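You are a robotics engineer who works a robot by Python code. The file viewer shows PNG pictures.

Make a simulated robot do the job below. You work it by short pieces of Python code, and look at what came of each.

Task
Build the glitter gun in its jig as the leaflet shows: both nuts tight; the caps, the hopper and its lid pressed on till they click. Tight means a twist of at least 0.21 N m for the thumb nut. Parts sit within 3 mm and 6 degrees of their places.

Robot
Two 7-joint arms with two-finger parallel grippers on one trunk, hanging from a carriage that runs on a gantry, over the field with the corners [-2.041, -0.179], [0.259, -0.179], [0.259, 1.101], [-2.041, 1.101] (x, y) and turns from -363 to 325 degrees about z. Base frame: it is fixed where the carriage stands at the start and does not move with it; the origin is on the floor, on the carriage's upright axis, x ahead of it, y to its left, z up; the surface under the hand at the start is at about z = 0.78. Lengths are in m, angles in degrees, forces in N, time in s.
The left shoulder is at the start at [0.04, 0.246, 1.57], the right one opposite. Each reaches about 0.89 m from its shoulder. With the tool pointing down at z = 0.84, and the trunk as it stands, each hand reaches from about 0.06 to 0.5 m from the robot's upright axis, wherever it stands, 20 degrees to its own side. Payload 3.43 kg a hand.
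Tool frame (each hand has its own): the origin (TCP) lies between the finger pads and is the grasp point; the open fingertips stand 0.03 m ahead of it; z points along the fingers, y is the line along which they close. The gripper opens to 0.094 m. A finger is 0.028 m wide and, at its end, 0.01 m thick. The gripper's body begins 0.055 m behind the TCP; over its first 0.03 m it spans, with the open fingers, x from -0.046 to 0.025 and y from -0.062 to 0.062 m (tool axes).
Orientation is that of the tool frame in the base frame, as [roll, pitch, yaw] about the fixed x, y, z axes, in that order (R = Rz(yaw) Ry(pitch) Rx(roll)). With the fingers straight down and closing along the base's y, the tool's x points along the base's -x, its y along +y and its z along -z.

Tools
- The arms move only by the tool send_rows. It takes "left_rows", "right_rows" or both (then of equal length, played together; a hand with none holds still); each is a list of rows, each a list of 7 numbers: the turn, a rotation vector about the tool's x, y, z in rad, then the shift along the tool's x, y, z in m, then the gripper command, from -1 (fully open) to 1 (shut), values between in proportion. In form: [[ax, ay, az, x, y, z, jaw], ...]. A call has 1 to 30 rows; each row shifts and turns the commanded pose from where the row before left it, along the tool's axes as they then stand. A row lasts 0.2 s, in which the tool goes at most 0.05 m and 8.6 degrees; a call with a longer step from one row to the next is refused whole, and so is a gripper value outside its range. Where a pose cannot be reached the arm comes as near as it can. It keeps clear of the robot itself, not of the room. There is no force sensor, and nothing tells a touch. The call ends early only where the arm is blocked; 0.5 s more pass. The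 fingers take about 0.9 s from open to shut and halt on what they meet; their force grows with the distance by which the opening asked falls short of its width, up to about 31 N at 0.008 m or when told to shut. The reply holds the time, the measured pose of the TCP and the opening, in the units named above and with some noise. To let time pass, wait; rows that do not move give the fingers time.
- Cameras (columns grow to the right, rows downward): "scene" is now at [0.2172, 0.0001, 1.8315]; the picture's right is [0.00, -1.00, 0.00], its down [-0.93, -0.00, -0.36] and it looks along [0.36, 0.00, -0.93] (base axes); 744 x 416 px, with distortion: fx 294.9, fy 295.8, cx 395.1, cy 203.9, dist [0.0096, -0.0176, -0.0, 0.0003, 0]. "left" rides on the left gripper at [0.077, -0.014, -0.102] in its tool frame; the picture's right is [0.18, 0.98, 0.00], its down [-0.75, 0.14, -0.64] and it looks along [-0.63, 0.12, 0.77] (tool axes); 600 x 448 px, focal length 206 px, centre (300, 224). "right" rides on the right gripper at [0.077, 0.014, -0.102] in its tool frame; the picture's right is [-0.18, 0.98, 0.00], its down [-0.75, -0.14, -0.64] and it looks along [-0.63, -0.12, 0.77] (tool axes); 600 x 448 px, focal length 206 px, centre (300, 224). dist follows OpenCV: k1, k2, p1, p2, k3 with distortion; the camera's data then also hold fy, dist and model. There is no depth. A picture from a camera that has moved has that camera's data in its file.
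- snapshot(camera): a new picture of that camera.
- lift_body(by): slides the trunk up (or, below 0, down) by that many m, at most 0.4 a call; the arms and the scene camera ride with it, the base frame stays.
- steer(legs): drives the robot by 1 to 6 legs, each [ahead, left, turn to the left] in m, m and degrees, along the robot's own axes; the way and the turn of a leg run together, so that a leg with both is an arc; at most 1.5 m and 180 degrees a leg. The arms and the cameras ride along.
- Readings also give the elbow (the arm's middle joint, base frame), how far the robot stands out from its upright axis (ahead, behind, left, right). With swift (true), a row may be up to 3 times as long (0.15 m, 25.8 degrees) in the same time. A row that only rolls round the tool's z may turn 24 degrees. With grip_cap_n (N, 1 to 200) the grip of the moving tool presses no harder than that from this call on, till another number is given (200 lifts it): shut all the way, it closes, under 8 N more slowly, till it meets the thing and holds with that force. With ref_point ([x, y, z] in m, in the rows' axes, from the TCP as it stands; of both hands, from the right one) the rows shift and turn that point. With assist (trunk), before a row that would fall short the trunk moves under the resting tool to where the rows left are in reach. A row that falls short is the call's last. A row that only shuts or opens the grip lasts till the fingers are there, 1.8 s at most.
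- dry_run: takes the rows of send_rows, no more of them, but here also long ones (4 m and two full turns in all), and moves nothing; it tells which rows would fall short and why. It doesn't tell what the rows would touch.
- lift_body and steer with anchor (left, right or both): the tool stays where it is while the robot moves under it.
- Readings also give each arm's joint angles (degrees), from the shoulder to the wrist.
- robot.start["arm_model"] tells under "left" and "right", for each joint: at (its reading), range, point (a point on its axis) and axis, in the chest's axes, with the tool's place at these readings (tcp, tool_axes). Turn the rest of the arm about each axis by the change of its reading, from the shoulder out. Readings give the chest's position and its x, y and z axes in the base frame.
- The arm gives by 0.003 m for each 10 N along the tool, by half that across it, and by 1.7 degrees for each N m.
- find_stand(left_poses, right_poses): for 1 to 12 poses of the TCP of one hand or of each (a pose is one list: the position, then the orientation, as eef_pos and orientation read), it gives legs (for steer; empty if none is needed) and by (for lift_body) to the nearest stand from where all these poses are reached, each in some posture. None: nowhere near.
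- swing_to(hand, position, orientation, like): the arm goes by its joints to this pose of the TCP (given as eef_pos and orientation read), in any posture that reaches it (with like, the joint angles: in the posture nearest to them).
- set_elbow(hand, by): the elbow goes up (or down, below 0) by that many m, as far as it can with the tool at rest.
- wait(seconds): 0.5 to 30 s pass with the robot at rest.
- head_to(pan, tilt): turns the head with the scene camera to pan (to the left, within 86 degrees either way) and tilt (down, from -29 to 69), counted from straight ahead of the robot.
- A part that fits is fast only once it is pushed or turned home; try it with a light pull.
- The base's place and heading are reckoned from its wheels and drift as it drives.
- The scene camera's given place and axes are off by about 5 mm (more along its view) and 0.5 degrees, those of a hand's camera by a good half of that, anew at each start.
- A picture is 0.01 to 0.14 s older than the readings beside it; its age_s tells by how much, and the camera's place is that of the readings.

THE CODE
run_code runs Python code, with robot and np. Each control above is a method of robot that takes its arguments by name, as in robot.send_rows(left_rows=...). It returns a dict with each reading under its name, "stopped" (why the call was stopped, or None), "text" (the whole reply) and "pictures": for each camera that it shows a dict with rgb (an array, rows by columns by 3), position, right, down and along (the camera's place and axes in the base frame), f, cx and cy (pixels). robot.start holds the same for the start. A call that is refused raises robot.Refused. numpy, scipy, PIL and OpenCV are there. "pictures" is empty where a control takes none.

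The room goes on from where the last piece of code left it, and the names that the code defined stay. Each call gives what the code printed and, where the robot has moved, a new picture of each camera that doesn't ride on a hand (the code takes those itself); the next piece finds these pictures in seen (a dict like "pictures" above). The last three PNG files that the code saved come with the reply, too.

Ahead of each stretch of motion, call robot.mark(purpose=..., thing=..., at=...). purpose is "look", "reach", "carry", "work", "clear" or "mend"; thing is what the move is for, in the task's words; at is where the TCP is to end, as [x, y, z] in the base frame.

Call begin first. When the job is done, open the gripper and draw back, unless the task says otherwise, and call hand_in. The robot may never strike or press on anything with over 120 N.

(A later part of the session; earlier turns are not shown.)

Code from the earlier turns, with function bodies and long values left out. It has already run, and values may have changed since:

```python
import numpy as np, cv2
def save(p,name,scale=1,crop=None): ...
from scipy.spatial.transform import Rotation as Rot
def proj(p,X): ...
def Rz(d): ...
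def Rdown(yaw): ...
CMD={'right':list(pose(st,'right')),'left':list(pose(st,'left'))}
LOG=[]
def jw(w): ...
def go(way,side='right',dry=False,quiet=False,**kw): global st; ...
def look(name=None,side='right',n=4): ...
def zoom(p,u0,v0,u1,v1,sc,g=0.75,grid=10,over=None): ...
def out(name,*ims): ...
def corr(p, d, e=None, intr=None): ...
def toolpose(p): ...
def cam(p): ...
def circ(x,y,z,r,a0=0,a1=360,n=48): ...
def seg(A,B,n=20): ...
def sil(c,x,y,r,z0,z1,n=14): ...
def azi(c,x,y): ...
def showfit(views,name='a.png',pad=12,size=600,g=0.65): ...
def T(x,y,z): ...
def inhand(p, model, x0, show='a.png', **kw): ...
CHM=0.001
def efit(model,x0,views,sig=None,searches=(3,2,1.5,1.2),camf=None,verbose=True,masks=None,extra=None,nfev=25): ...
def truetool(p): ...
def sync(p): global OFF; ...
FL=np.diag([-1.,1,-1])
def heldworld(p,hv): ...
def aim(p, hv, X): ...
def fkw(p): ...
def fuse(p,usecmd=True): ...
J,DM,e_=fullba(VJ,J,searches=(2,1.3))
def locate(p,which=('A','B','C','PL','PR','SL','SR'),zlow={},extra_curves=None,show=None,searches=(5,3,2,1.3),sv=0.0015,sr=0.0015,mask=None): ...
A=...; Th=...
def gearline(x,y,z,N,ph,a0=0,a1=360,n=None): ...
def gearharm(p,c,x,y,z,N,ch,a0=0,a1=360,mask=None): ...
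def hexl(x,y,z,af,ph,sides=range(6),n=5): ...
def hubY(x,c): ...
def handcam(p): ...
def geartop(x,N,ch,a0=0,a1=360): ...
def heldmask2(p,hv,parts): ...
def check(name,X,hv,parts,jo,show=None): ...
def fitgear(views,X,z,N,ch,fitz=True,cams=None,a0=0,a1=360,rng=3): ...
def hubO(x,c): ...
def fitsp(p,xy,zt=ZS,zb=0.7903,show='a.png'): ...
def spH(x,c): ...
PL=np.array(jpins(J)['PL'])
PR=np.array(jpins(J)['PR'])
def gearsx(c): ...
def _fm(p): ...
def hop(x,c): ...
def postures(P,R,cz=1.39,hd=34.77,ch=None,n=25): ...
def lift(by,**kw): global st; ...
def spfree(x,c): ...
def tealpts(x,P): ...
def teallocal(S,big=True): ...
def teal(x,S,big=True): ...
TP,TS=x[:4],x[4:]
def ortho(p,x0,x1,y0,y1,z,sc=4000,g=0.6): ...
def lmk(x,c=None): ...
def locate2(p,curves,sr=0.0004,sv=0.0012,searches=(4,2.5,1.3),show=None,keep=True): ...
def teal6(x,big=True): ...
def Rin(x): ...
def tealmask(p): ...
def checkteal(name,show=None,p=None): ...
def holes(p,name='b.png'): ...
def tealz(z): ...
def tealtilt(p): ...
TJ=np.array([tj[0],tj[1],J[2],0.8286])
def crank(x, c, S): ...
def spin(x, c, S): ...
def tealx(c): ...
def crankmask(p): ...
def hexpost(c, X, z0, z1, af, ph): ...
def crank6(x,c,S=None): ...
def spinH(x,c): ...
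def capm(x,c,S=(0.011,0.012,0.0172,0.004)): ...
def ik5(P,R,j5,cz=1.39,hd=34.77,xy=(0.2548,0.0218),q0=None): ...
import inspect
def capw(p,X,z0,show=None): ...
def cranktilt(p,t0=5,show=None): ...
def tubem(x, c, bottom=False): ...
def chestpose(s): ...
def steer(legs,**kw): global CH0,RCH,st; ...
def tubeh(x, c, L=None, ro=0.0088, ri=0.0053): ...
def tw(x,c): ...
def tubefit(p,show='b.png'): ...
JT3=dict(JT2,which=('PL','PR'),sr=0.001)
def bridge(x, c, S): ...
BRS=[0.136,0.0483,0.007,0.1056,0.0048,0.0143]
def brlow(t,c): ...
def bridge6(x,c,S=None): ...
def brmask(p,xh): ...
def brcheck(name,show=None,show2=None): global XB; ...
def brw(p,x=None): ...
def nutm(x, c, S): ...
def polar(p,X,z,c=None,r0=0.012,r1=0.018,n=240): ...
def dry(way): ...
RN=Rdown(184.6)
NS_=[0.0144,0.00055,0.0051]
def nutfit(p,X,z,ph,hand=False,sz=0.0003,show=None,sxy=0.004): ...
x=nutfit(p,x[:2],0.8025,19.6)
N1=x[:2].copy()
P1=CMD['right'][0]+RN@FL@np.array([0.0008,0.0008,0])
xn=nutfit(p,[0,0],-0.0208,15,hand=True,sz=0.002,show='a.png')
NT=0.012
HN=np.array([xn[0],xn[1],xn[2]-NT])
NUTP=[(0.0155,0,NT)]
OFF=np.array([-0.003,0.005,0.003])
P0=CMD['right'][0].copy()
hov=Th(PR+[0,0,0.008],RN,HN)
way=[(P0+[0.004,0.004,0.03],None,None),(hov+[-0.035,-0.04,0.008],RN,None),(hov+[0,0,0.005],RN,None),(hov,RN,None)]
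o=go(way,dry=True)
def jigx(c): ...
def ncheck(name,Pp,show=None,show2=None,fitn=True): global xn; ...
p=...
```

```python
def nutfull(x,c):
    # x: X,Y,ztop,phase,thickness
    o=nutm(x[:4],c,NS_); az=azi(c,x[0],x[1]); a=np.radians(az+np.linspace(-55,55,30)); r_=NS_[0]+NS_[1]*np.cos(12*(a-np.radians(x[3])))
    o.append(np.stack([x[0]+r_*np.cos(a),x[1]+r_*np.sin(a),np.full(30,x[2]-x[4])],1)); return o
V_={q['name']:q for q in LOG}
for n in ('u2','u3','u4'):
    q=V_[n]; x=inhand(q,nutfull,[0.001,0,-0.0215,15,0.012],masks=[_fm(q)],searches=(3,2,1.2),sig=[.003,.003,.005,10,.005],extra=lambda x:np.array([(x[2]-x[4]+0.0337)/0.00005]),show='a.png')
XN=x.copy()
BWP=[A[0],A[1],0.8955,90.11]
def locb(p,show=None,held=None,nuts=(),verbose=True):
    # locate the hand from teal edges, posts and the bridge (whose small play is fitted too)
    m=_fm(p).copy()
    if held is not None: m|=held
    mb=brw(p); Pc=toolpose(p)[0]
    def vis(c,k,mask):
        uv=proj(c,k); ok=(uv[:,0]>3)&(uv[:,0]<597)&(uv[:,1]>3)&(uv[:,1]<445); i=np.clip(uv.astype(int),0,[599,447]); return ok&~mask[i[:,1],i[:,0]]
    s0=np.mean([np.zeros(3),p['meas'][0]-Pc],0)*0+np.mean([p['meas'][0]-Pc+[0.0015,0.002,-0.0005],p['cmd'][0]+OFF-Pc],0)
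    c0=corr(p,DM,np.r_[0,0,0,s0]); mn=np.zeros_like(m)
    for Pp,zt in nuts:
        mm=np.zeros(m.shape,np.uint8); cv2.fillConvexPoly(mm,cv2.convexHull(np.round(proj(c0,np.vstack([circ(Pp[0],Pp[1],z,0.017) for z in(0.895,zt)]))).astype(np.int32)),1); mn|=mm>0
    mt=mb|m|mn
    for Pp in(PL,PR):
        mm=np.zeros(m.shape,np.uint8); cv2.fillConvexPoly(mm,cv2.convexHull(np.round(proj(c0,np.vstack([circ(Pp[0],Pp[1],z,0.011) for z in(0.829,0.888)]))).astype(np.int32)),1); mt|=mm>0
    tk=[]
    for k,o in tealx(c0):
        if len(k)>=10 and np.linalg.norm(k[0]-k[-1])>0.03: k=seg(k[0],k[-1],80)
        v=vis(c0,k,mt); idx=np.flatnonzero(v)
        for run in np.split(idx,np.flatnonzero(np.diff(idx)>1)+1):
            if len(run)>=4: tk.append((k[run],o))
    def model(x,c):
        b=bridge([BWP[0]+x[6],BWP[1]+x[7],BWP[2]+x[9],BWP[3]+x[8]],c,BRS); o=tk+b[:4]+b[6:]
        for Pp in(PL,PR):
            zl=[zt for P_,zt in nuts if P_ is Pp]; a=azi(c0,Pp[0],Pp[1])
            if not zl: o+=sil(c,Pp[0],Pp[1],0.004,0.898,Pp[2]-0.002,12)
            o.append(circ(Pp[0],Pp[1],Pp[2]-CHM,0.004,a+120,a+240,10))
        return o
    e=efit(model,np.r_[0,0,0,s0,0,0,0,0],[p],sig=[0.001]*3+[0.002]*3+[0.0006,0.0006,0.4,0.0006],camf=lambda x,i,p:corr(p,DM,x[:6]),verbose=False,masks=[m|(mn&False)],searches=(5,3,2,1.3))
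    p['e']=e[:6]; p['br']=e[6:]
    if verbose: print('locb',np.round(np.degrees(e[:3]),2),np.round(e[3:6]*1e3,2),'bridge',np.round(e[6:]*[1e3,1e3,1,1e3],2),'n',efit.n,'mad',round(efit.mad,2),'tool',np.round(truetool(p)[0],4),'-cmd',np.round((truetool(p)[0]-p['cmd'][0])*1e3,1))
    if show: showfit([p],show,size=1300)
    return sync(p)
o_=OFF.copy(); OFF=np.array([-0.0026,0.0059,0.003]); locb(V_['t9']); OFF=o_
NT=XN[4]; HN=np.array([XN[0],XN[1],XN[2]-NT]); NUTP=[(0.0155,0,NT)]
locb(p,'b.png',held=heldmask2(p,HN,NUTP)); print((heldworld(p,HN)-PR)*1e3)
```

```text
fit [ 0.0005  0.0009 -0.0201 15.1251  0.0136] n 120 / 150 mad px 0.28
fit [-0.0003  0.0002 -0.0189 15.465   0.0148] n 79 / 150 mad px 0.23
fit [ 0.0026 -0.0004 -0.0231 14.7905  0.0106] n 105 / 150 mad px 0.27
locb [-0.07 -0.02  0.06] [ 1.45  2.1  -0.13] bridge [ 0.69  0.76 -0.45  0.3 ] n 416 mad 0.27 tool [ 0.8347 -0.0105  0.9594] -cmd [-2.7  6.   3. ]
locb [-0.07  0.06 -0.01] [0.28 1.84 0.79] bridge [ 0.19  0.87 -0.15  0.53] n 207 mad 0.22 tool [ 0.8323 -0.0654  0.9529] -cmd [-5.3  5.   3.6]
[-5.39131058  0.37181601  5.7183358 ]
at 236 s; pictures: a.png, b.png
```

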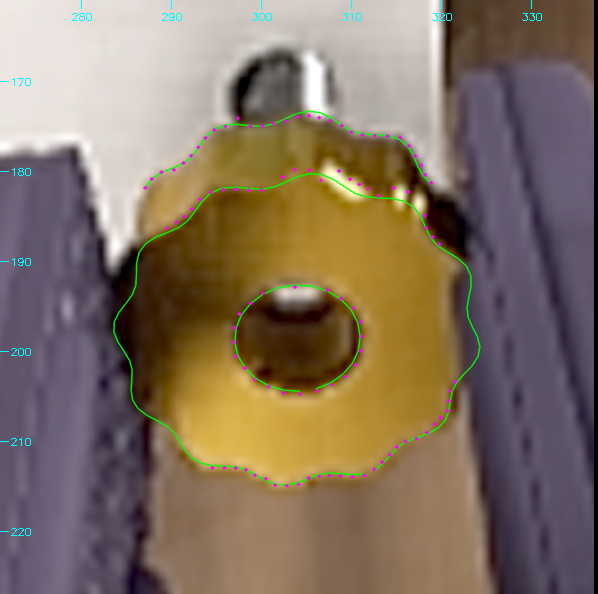

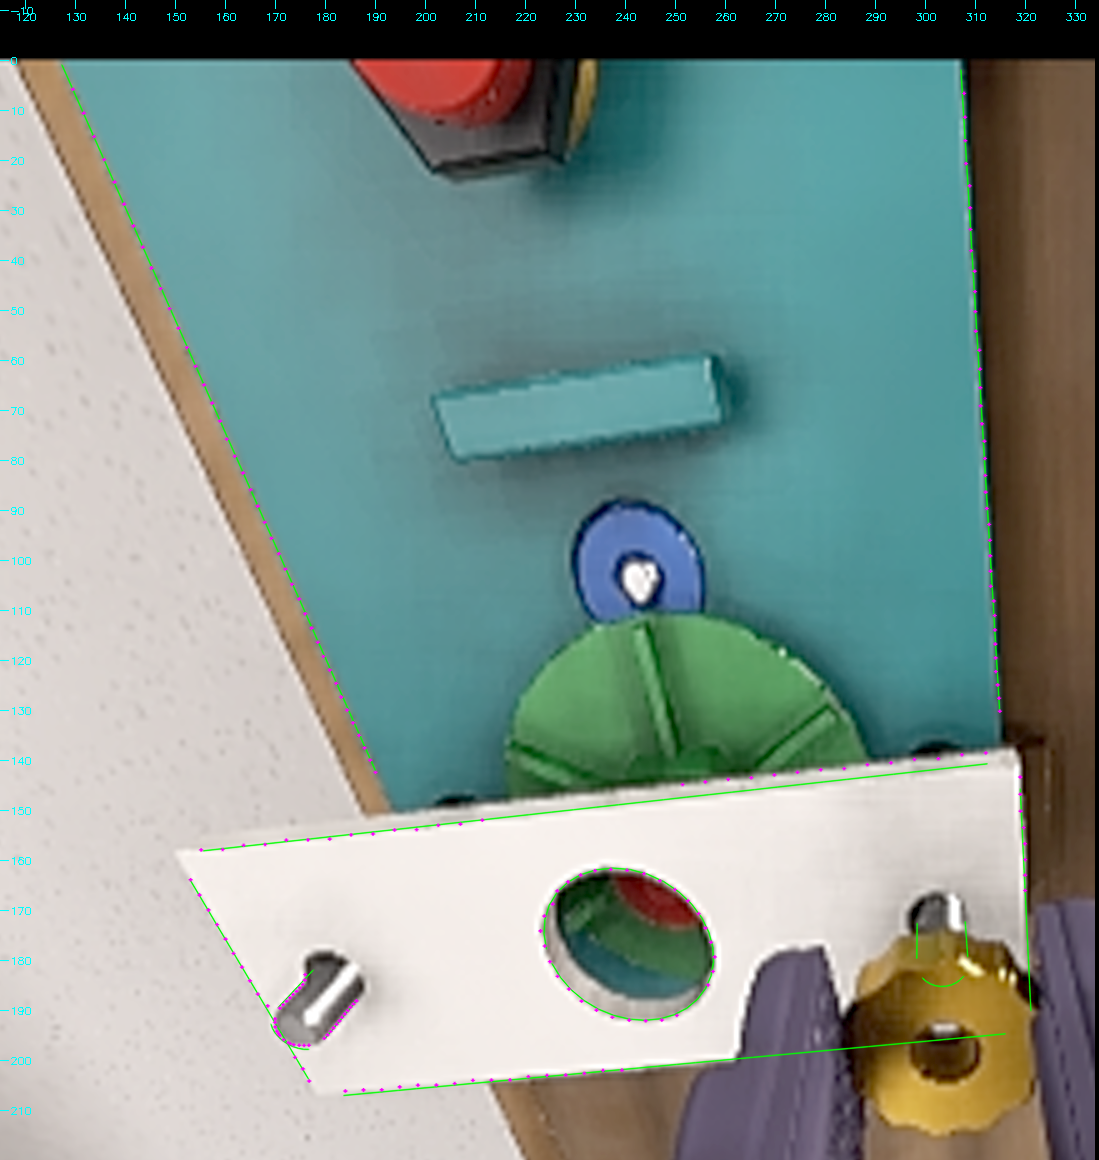

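```python
c=handcam(p)
ov=[]
for (X_,zt),col in (((0.0026,-0.0231),(0,255,0)),((0.0013,-0.0213),(0,128,255))):
    ov+=[(proj(c,circ(X_,-0.0003,-0.0337,0.0050,-60,60)),col,'l'),(proj(c,circ(X_,-0.0003,zt,0.0050)),col,'l')]
z1=zoom(p,290,186,318,210,24,g=0.6,over=ov)
q=V_['u1']; z2=zoom(q,545,115,600,175,10,g=0.6)
q=V_['t1']; z3=zoom(q,155,130,225,185,10,g=0.7)
out('a.png',z1,z3)
out('b.png',*[zoom(V_[n],0,0,600,448,1.3,g=0.8,grid=50) for n in('leaf2','leaf3')])
```

```text
at 236 s; pictures: a.png, b.png
```

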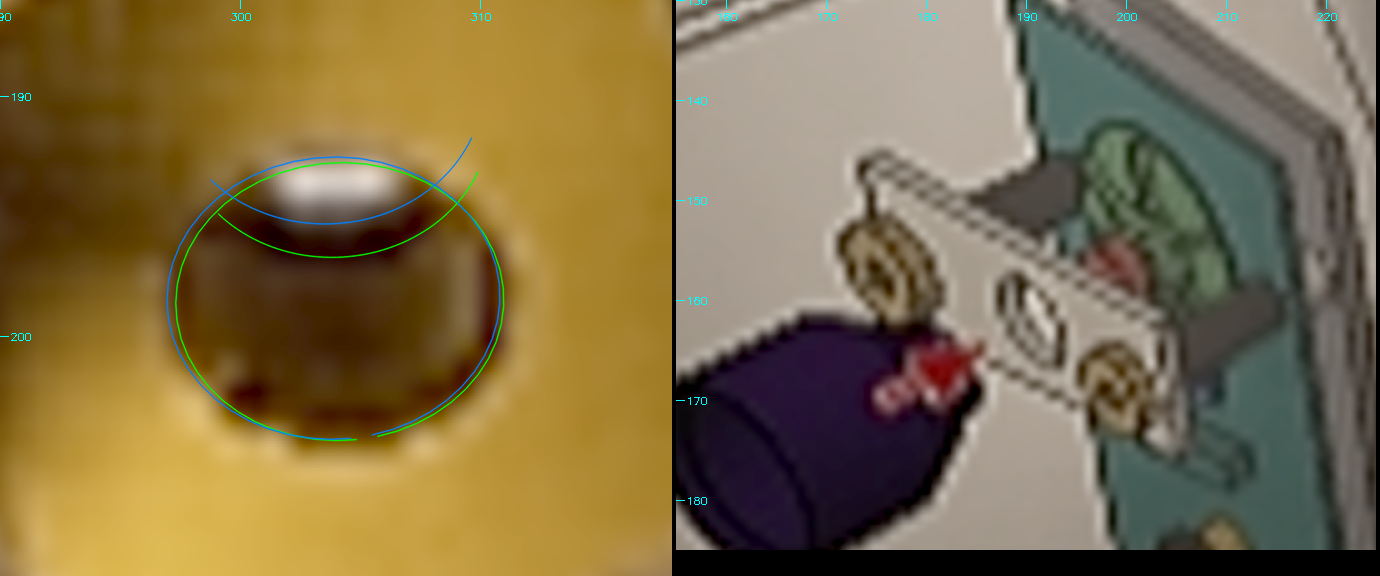

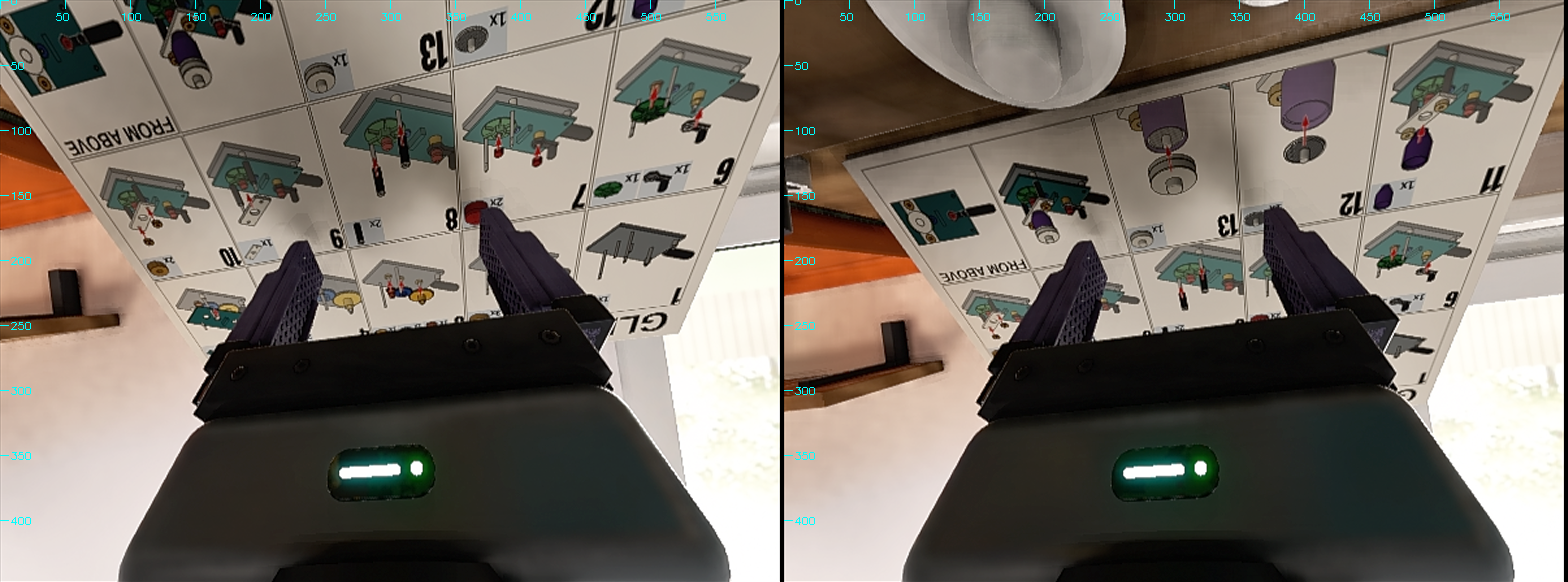

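```python
NT=0.0127; xn=np.array([0.0011,-0.0002,-0.021,14.6]); HN=np.array([0.0011,-0.0002,-0.0337]); NUTP=[(0.0155,0,NT)]
def ncheck(name,Pp,show=None,show2=None,nuts=(),sz=0.0002):
    global xn
    p=look(name,n=6)
    x_=nutfit(p,xn[:2],xn[2],xn[3],hand=True,sz=sz,sxy=0.001,show=show2); p['nut']=x_
    hv=np.array([x_[0],x_[1],x_[2]-NT]); locb(p,show,held=heldmask2(p,hv,NUTP),nuts=nuts)
    d=(heldworld(p,hv)-Pp)*1e3; Rt=truetool(p)[1]; p['yaw']=np.degrees(np.arctan2(-Rt[1,0],-Rt[0,0])); Rc=p['cmd'][1]
    print('nut bottom - post top',np.round(d,2),'yaw',round(p['yaw'],2),'rot-cmd',np.round(np.degrees(Rot.from_matrix(Rt@Rc.T).as_rotvec()),2)); return p,d
go([(aim(p,HN,PR+[0,0,0.0028]),RN,None,0.004)])
p,d=ncheck('u5',PR,'b.png','a.png')
```

```text
t 237.1 pos [ 0.8367 -0.068   0.9502] err mm [-4.7  2.7  3.8] rot err [ 0.08  0.31 -0.4 ] w 0.0283 q [25.3, -0.3, 7.0, 66.8, -57.0, -93.8, -108.7] chest z 1.4485
u5 cam in cmd [  74.6   12.2 -104.1] in meas [  78.7   14.6 -100.7]
u5 nut [ 0.0012 -0.0003 -0.0211 15.282 ] n 77 mad 0.31
locb [-0.07  0.03  0.01] [-1.83  2.08  0.19] bridge [0.96 0.83 0.77 0.61] n 205 mad 0.31 tool [ 0.8368 -0.0662  0.9491] -cmd [-4.6  4.5  2.8]
nut bottom - post top [ 0.57 -0.43  1.83] yaw -175.75 rot-cmd [ 0.03  0.18 -0.35]
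at 237 s; pictures: scene, a.png, b.png
```

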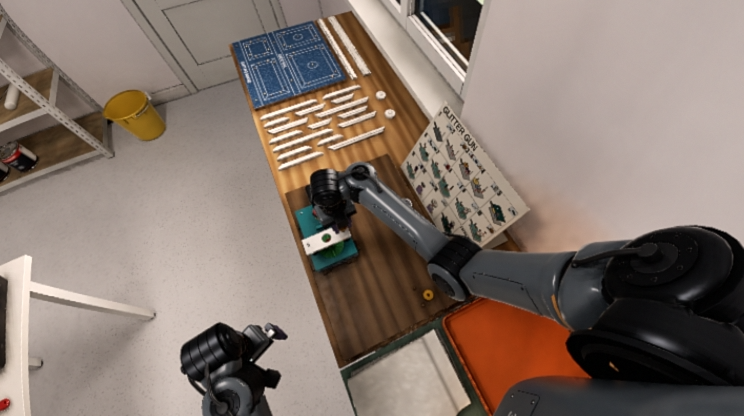

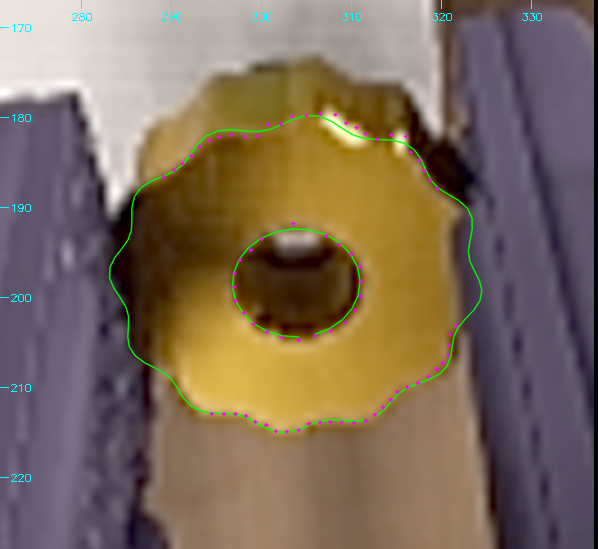

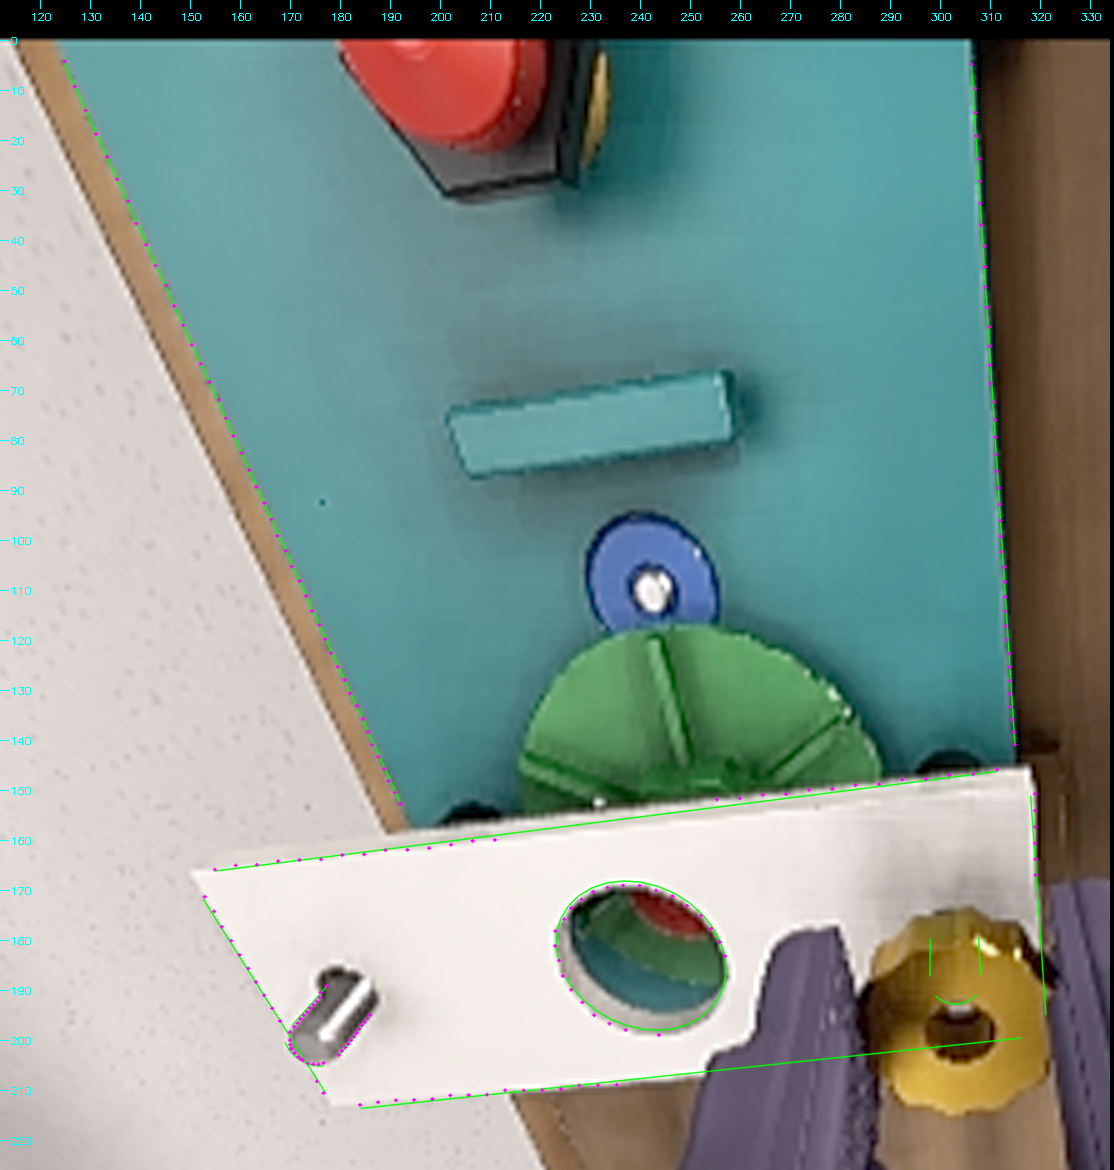

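```python
src=inspect.getsource(locb)
def bridgesil(x,c,c0):
    R=Rz(x[3]); o=np.array(x[:3]); cl=R.T@(np.array(c0['position'])-o); L,W=BRS[0]/2,BRS[1]/2
    ks=[]
    for s in(-1,1):
        z=-0.007 if s*cl[1]>W else 0; ks.append(seg([-L+.003,s*W,z],[L-.003,s*W,z],36))
        z=-0.007 if s*cl[0]>L else 0; ks.append(seg([s*L,-W+.003,z],[s*L,W-.003,z],16))
    a=np.degrees(np.arctan2(cl[1],cl[0])); ks.append(circ(0,0,0,BRS[5],a-70,a+70,16)); ks.append(circ(0,0,-0.007,BRS[5],a+120,a+240,14))
    return [k@R.T+o for k in ks]
src=src.replace("b=bridge([BWP[0]+x[6],BWP[1]+x[7],BWP[2]+x[9],BWP[3]+x[8]],c,BRS); o=tk+b[:4]+b[6:]","o=tk+bridgesil([BWP[0]+x[6],BWP[1]+x[7],BWP[2]+x[9],BWP[3]+x[8]],c,c0)")
LOCB_SRC=src; exec(src)
V_={q['name']:q for q in LOG}
locb(V_['u4'],None,held=heldmask2(V_['u4'],HN,NUTP))
locb(p,'b.png',held=heldmask2(p,HN,NUTP)); d=(heldworld(p,HN)-PR)*1e3; print(d)
if np.hypot(*d[:2])<1.3:
    robot.mark(purpose='work',thing='first thumb nut',at=[PR[0],PR[1],0.93])
    P0=CMD['right'][0]-[d[0]*1e-3,d[1]*1e-3,0]
    go([(P0-[0,0,0.0005],RN,None),(P0-[0,0,0.007],RN,None,0.0022)])
    p,d=ncheck('u6',PR,None,'a.png')
```

```text
locb [-0.09  0.06  0.  ] [0.29 1.96 0.84] bridge [ 0.06  0.9  -0.55  0.49] n 216 mad 0.18 tool [ 0.8323 -0.0654  0.9529] -cmd [-5.3  5.1  3.7]
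locb [-0.08  0.06  0.03] [-1.66  2.12  0.22] bridge [ 0.04  0.94 -0.55  0.4 ] n 218 mad 0.21 tool [ 0.8369 -0.0662  0.9492] -cmd [-4.5  4.5  2.8]
[ 0.77047425 -0.50921156  2.01240244]
t 238.2 pos [ 0.8373 -0.0676  0.9457] err mm [-3.4  2.6  6.3] rot err [ 0.17  0.41 -0.3 ] w 0.0288 q [25.5, 0.1, 6.3, 65.9, -56.7, -92.8, -108.6] chest z 1.4487
u6 cam in cmd [  74.7   12.2 -107.8] in meas [  77.2   14.3 -102.1]
u6 nut [ 0.0013 -0.0003 -0.0212 15.0496] n 80 mad 0.35
locb [-0.09  0.08 -0.  ] [-0.26  2.37  0.48] bridge [ 0.03  0.96 -0.55  0.42] n 213 mad 0.19 tool [ 0.8375 -0.0657  0.9463] -cmd [-3.2  4.5  6.9]
nut bottom - post top [ 1.04  0.04 -1.09] yaw -175.59 rot-cmd [-0.    0.28 -0.19]
at 238 s; pictures: scene, b.png, a.png
```

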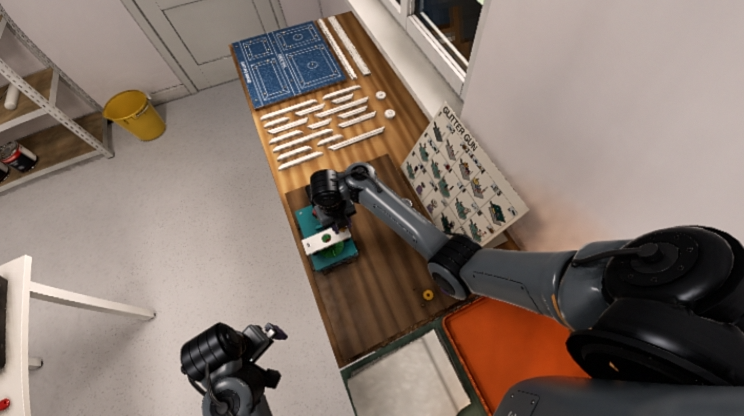

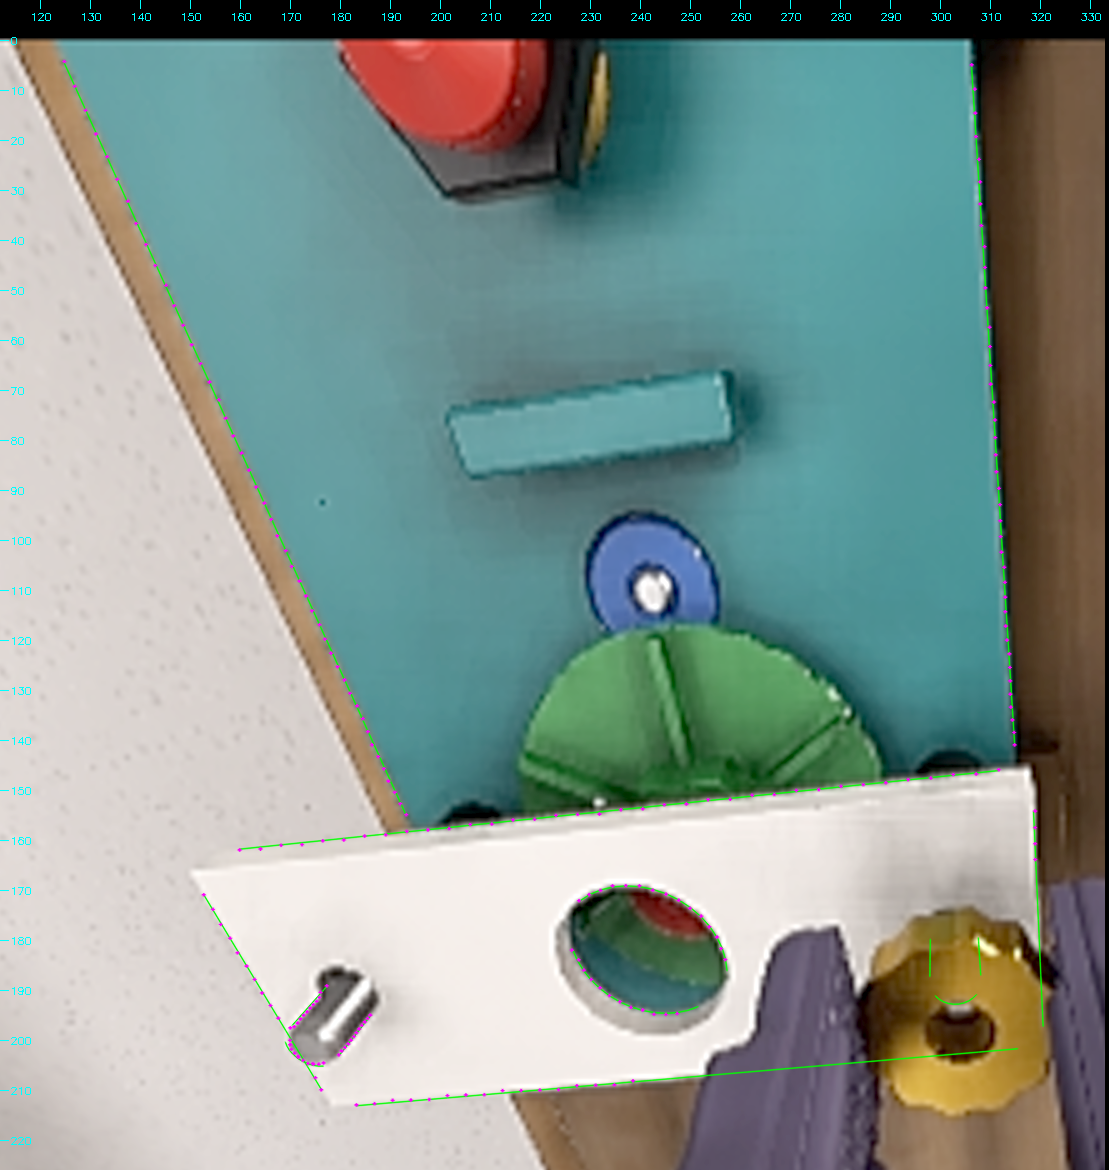

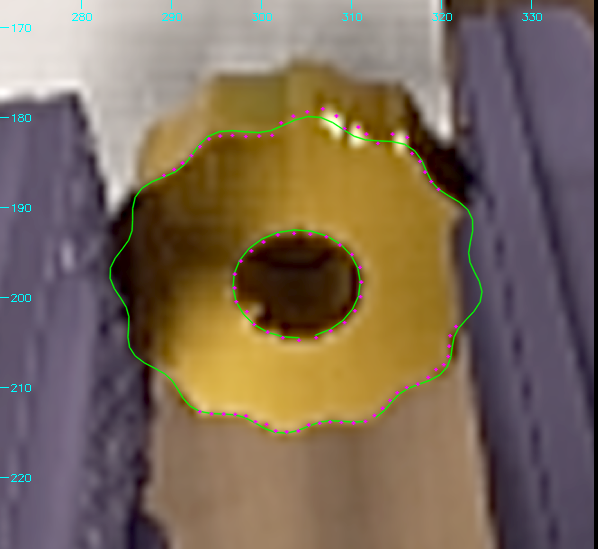

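```python
YAW=184.6
def screw(deg,dz=0.0,dxy=(0,0),hx=0.0018,step=8.0,**kw):
    # clockwise by deg about the nut's axis (hx ahead of the TCP), sinking dz meanwhile
    global YAW
    n=int(np.ceil(abs(deg)/step-1e-6)); ax=CMD['right'][0]+Rz(YAW)@[hx,0,0]; way=[]
    for i in range(1,n+1):
        y=YAW-deg*i/n; f=i/n; g=min(1,2*f)
        way.append((ax+[dxy[0]*g,dxy[1]*g,-dz*f]-Rz(y)@[hx,0,0],Rdown(y),None,None,step+0.01))
    go(way,**kw); YAW-=deg
screw(60,dz=-0.0005)
p,d=ncheck('u7',PR,'b.png','a.png')
```

```text
t 240.2 pos [ 0.8359 -0.0693  0.9453] err mm [-4.   2.6  5.4] rot err [ 0.06 -0.08  0.1 ] w 0.0285 q [20.8, -1.1, 2.9, 72.9, -29.7, -94.0, -72.5] chest z 1.4485
u7 cam in cmd [  74.3   14.6 -108.5] in meas [  78.6   12.8 -103.1]
u7 nut [ 0.0018 -0.0001 -0.0212 14.441 ] n 78 mad 0.29
locb [ 0.02 -0.04  0.3 ] [-1.32  2.49  2.47] bridge [-1.69  0.8  -0.49  2.21] n 257 mad 0.25 tool [ 0.8364 -0.0675  0.949 ] -cmd [-3.5  4.3  9.1]
nut bottom - post top [ 0.57 -0.44  1.62] yaw 124.96 rot-cmd [-0.   -0.05  0.36]
at 240 s; pictures: scene, a.png, b.png
```

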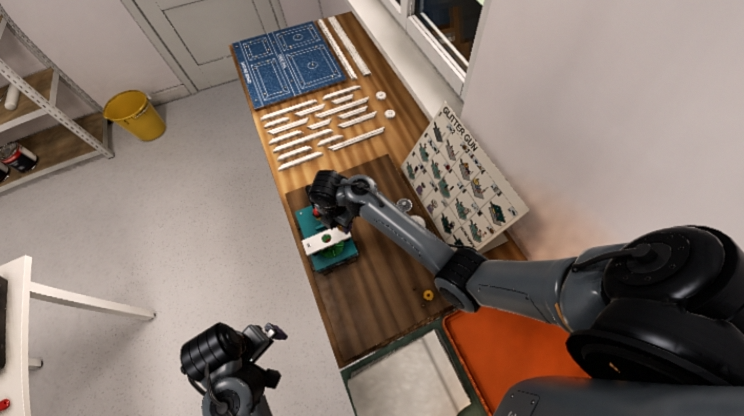

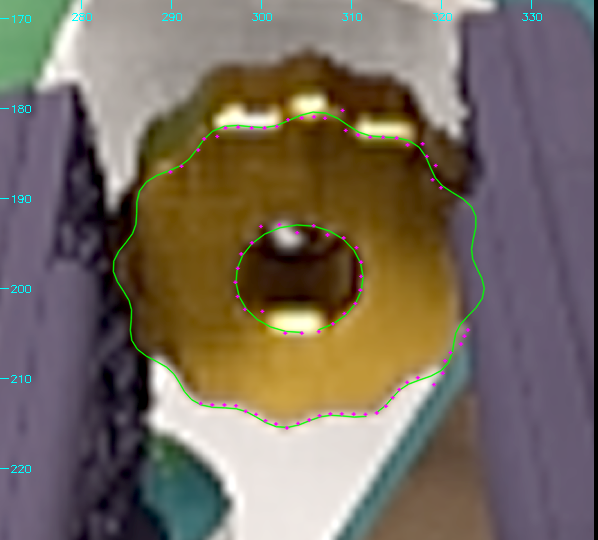

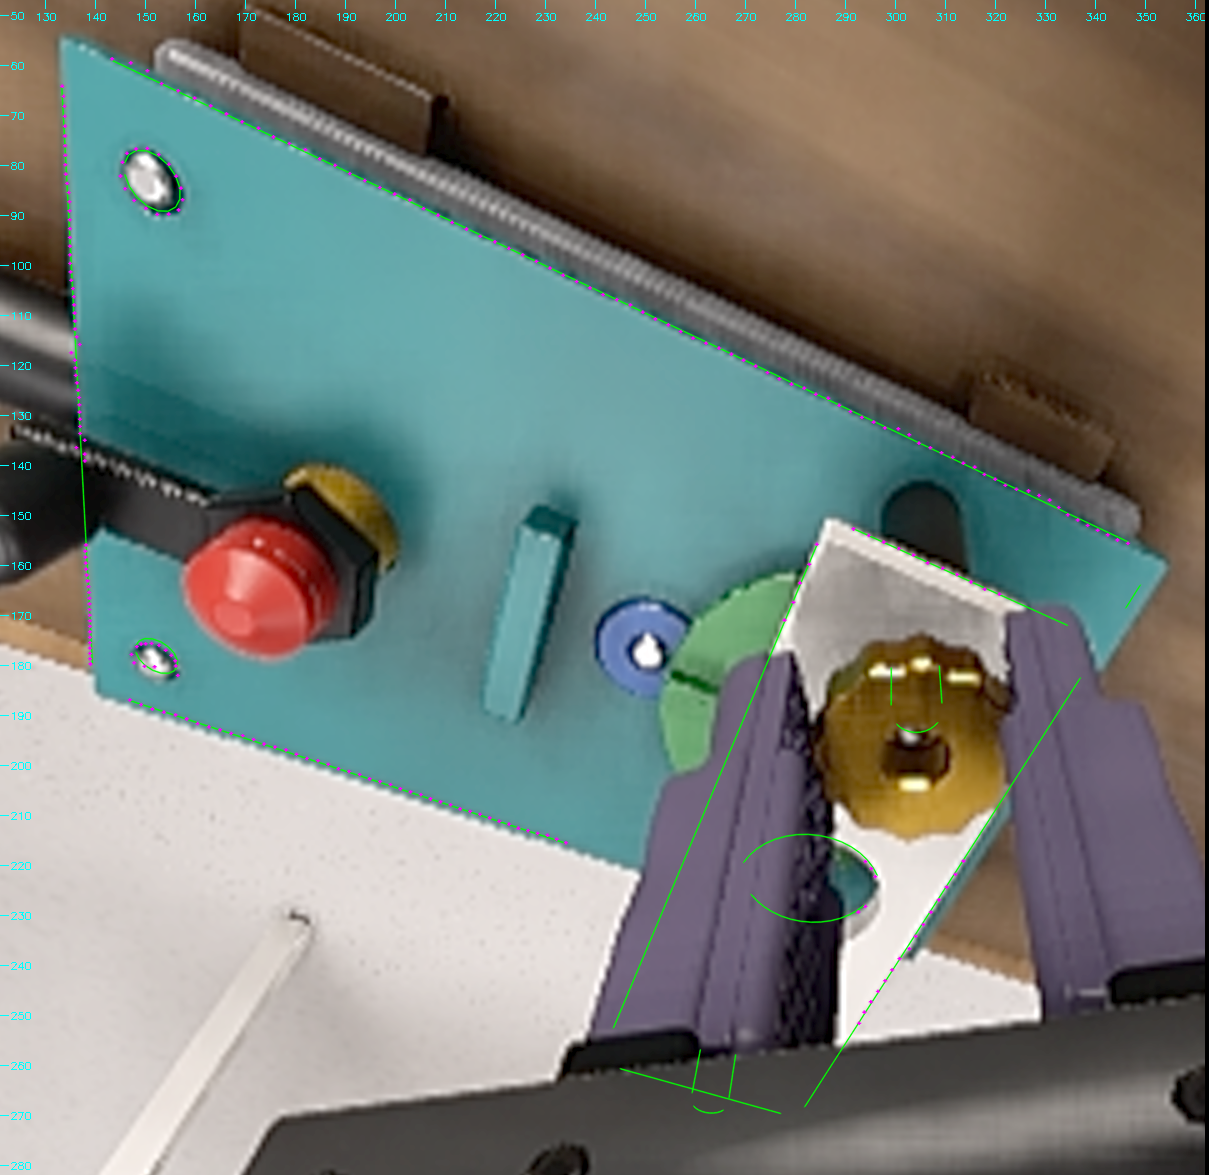

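```python
print(TS,TJ)
out('a.png',zoom(p,130,50,230,110,12,g=0.7))
```

```text
[-0.05468241  0.1647527   0.06775298  0.01268797  0.00462043  0.04479139  0.11457147  0.05270664  0.15062652  0.05176725] [ 0.83470639 -0.0124099   0.00198906  0.8286    ]
at 240 s; pictures: a.png
```

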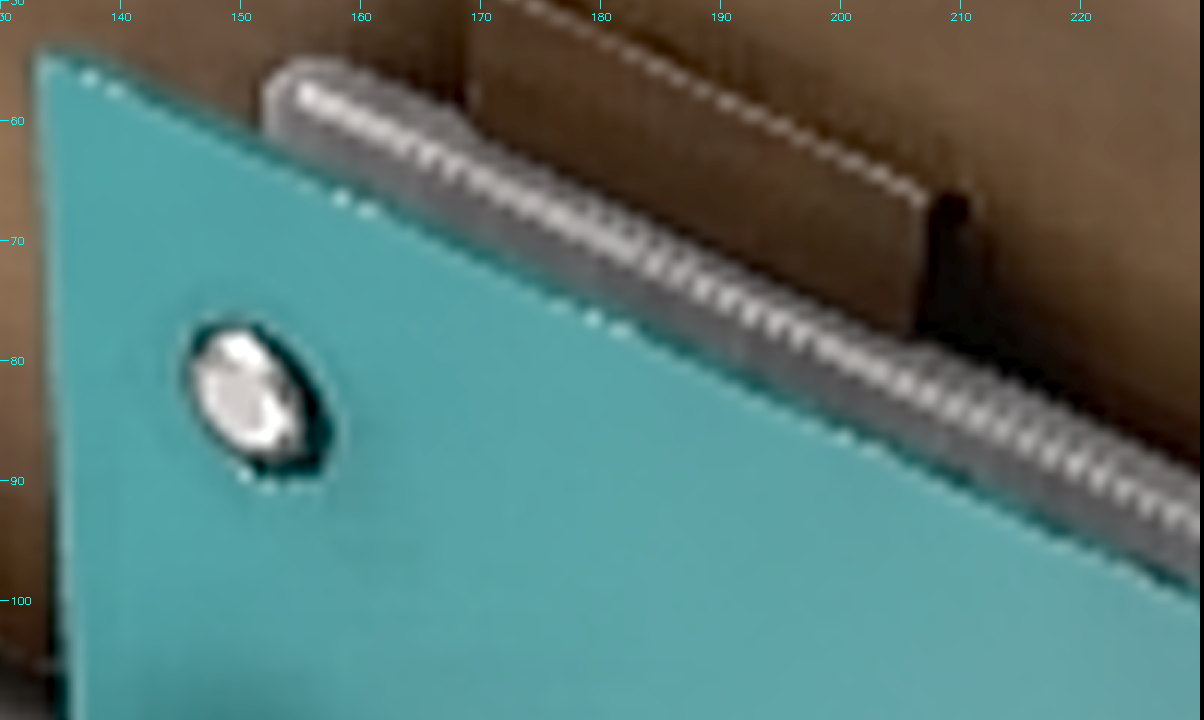

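```python
def tealx(c):
    S=TS; cp=np.array(c['position'])-[TJ[0],TJ[1],0]; th=0.005
    o=[seg([S[0]+.004,sg*S[2],-th*(sg*cp[1]>S[2])],[S[1]-.004,sg*S[2],-th*(sg*cp[1]>S[2])],40) for sg in(-1,1)]
    o+=[seg([a,-S[2]+.004,-th*f],[a,S[2]-.004,-th*f],24) for a,f in((S[0],cp[0]<S[0]),(S[1],cp[0]>S[1]))]
    o+=[circ(S[8],sg*S[9],0,S[4],n=16) for sg in(-1,1)]
    return [(tealpts(TJ,k),dict(ch=[-0.9,0.6,0.6])) for k in o]
src=LOCB_SRC.replace("    def model(x,c):\n","    capk=[k for k in capm([C[0]+0.0002,C[1],0.8566],c0)[2:] if vis(c0,k[0],m|mb|mn).all()]\n    tk=tk+capk\n    def model(x,c):\n")
LOCB_SRC=src; exec(src)
V_={q['name']:q for q in LOG}; o_=np.array([-0.004,0.0045,0.005])
for n in ('t9','u5','u6','u7'):
    OFF=o_.copy(); q=V_[n]; locb(q,'b.png',held=heldmask2(q,HN,NUTP) if n!='t9' else None)
    if n!='t9': print('   nut',np.round((heldworld(q,[q['nut'][0],q['nut'][1],-0.0337])-PR)*1e3,2),'meas z',q['meas'][0][2],'fk z',round(fkw(q)[0][2]+q['chest'][2]-1.3905,4))
```

```text
locb [-0.09 -0.04  0.07] [ 1.35  2.03 -0.13] bridge [ 0.65  1.02 -0.42 -0.15] n 447 mad 0.25 tool [ 0.8346 -0.0106  0.9594] -cmd [-2.8  5.9  3. ]
locb [-0.07  0.06  0.04] [-1.58  2.05  0.21] bridge [ 0.13  0.9  -0.53  0.41] n 222 mad 0.22 tool [ 0.837  -0.0663  0.9492] -cmd [-4.4  4.5  2.8]
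   nut [ 0.76 -0.5   2.  ] meas z 0.9502 fk z 0.9487
locb [-0.06  0.07  0.01] [-0.14  2.26  0.47] bridge [ 0.16  0.9  -0.53  0.45] n 218 mad 0.2 tool [ 0.8376 -0.0658  0.9463] -cmd [-3.1  4.4  6.9]
   nut [ 1.18 -0.03 -0.93] meas z 0.9457 fk z 0.9452
locb [0.16 0.08 0.32] [-0.79  0.61  2.54] bridge [-1.77 -0.51 -0.33  2.01] n 289 mad 0.38 tool [ 0.8367 -0.0692  0.9494] -cmd [-3.2  2.7  9.5]
   nut [ 0.79 -1.98  2.16] meas z 0.9453 fk z 0.9452
at 240 s; pictures: b.png
```

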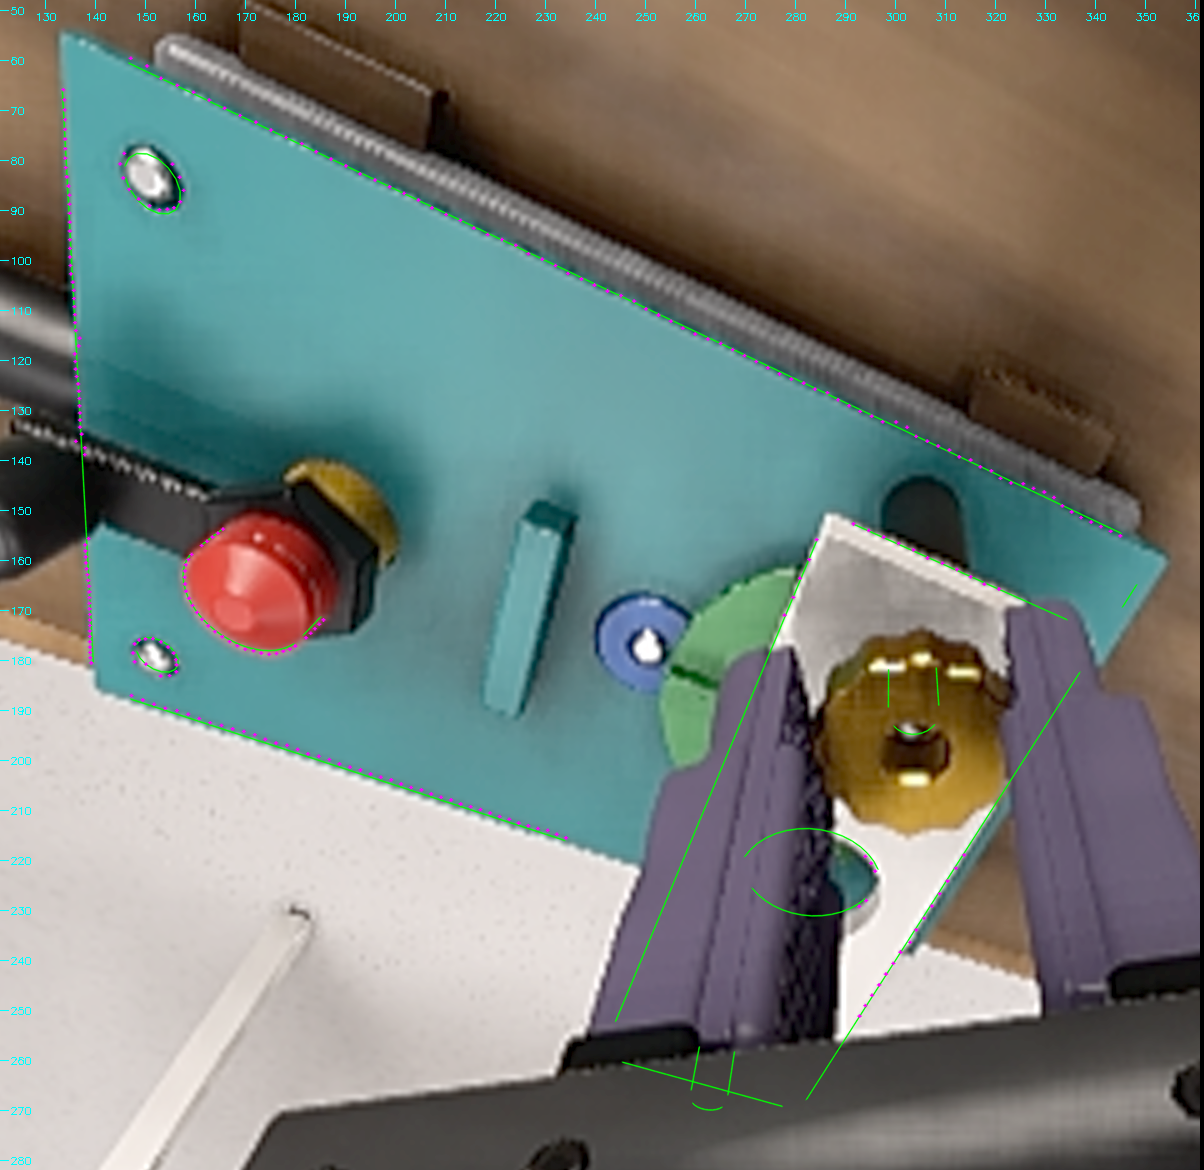

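```python
src=LOCB_SRC.replace("verbose=True):","verbose=True,sr=0.001,sv=0.002):").replace("sig=[0.001]*3+[0.002]*3","sig=[sr]*3+[sv]*3")
LOCB_SRC=src; exec(src)
for n in ('t9','u5','u6','u7'):
    OFF=o_.copy(); q=V_[n]; locb(q,'b.png',held=heldmask2(q,HN,NUTP) if n!='t9' else None,sr=0.03,sv=0.008)
    if n!='t9': print('   nut',np.round((heldworld(q,[q['nut'][0],q['nut'][1],-0.0337])-PR)*1e3,2),'meas z',q['meas'][0][2],'fk z',round(fkw(q)[0][2]+q['chest'][2]-1.3905,4))
save(p,'h.png',2)
```

```text
locb [-0.21 -0.04  0.08] [1.42 2.47 0.01] bridge [ 0.67  1.1  -0.39 -0.19] n 444 mad 0.25 tool [ 0.8346 -0.0104  0.9593] -cmd [-2.8  6.1  2.9]
locb [-0.22  0.39  0.26] [-0.22  2.73  0.37] bridge [ 0.26  0.88 -0.35  0.71] n 223 mad 0.18 tool [ 0.8377 -0.0662  0.9498] -cmd [-3.7  4.6  3.4]
   nut [ 1.29 -0.49  2.62] meas z 0.9502 fk z 0.9487
locb [-0.18  0.47  0.22] [1.39 2.8  0.54] bridge [ 0.34  0.82 -0.35  0.84] n 217 mad 0.19 tool [ 0.8384 -0.0658  0.9469] -cmd [-2.3  4.5  7.5]
   nut [ 1.73 -0.07 -0.31] meas z 0.9457 fk z 0.9452
locb [0.83 0.4  0.65] [ 1.4  -2.05  1.19] bridge [-1.47 -1.6   0.21  1.78] n 288 mad 0.31 tool [ 0.8379 -0.0708  0.949 ] -cmd [-2.   1.   9.2]
   nut [ 1.79 -3.26  1.88] meas z 0.9453 fk z 0.9452
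at 240 s; pictures: b.png, h.png
```

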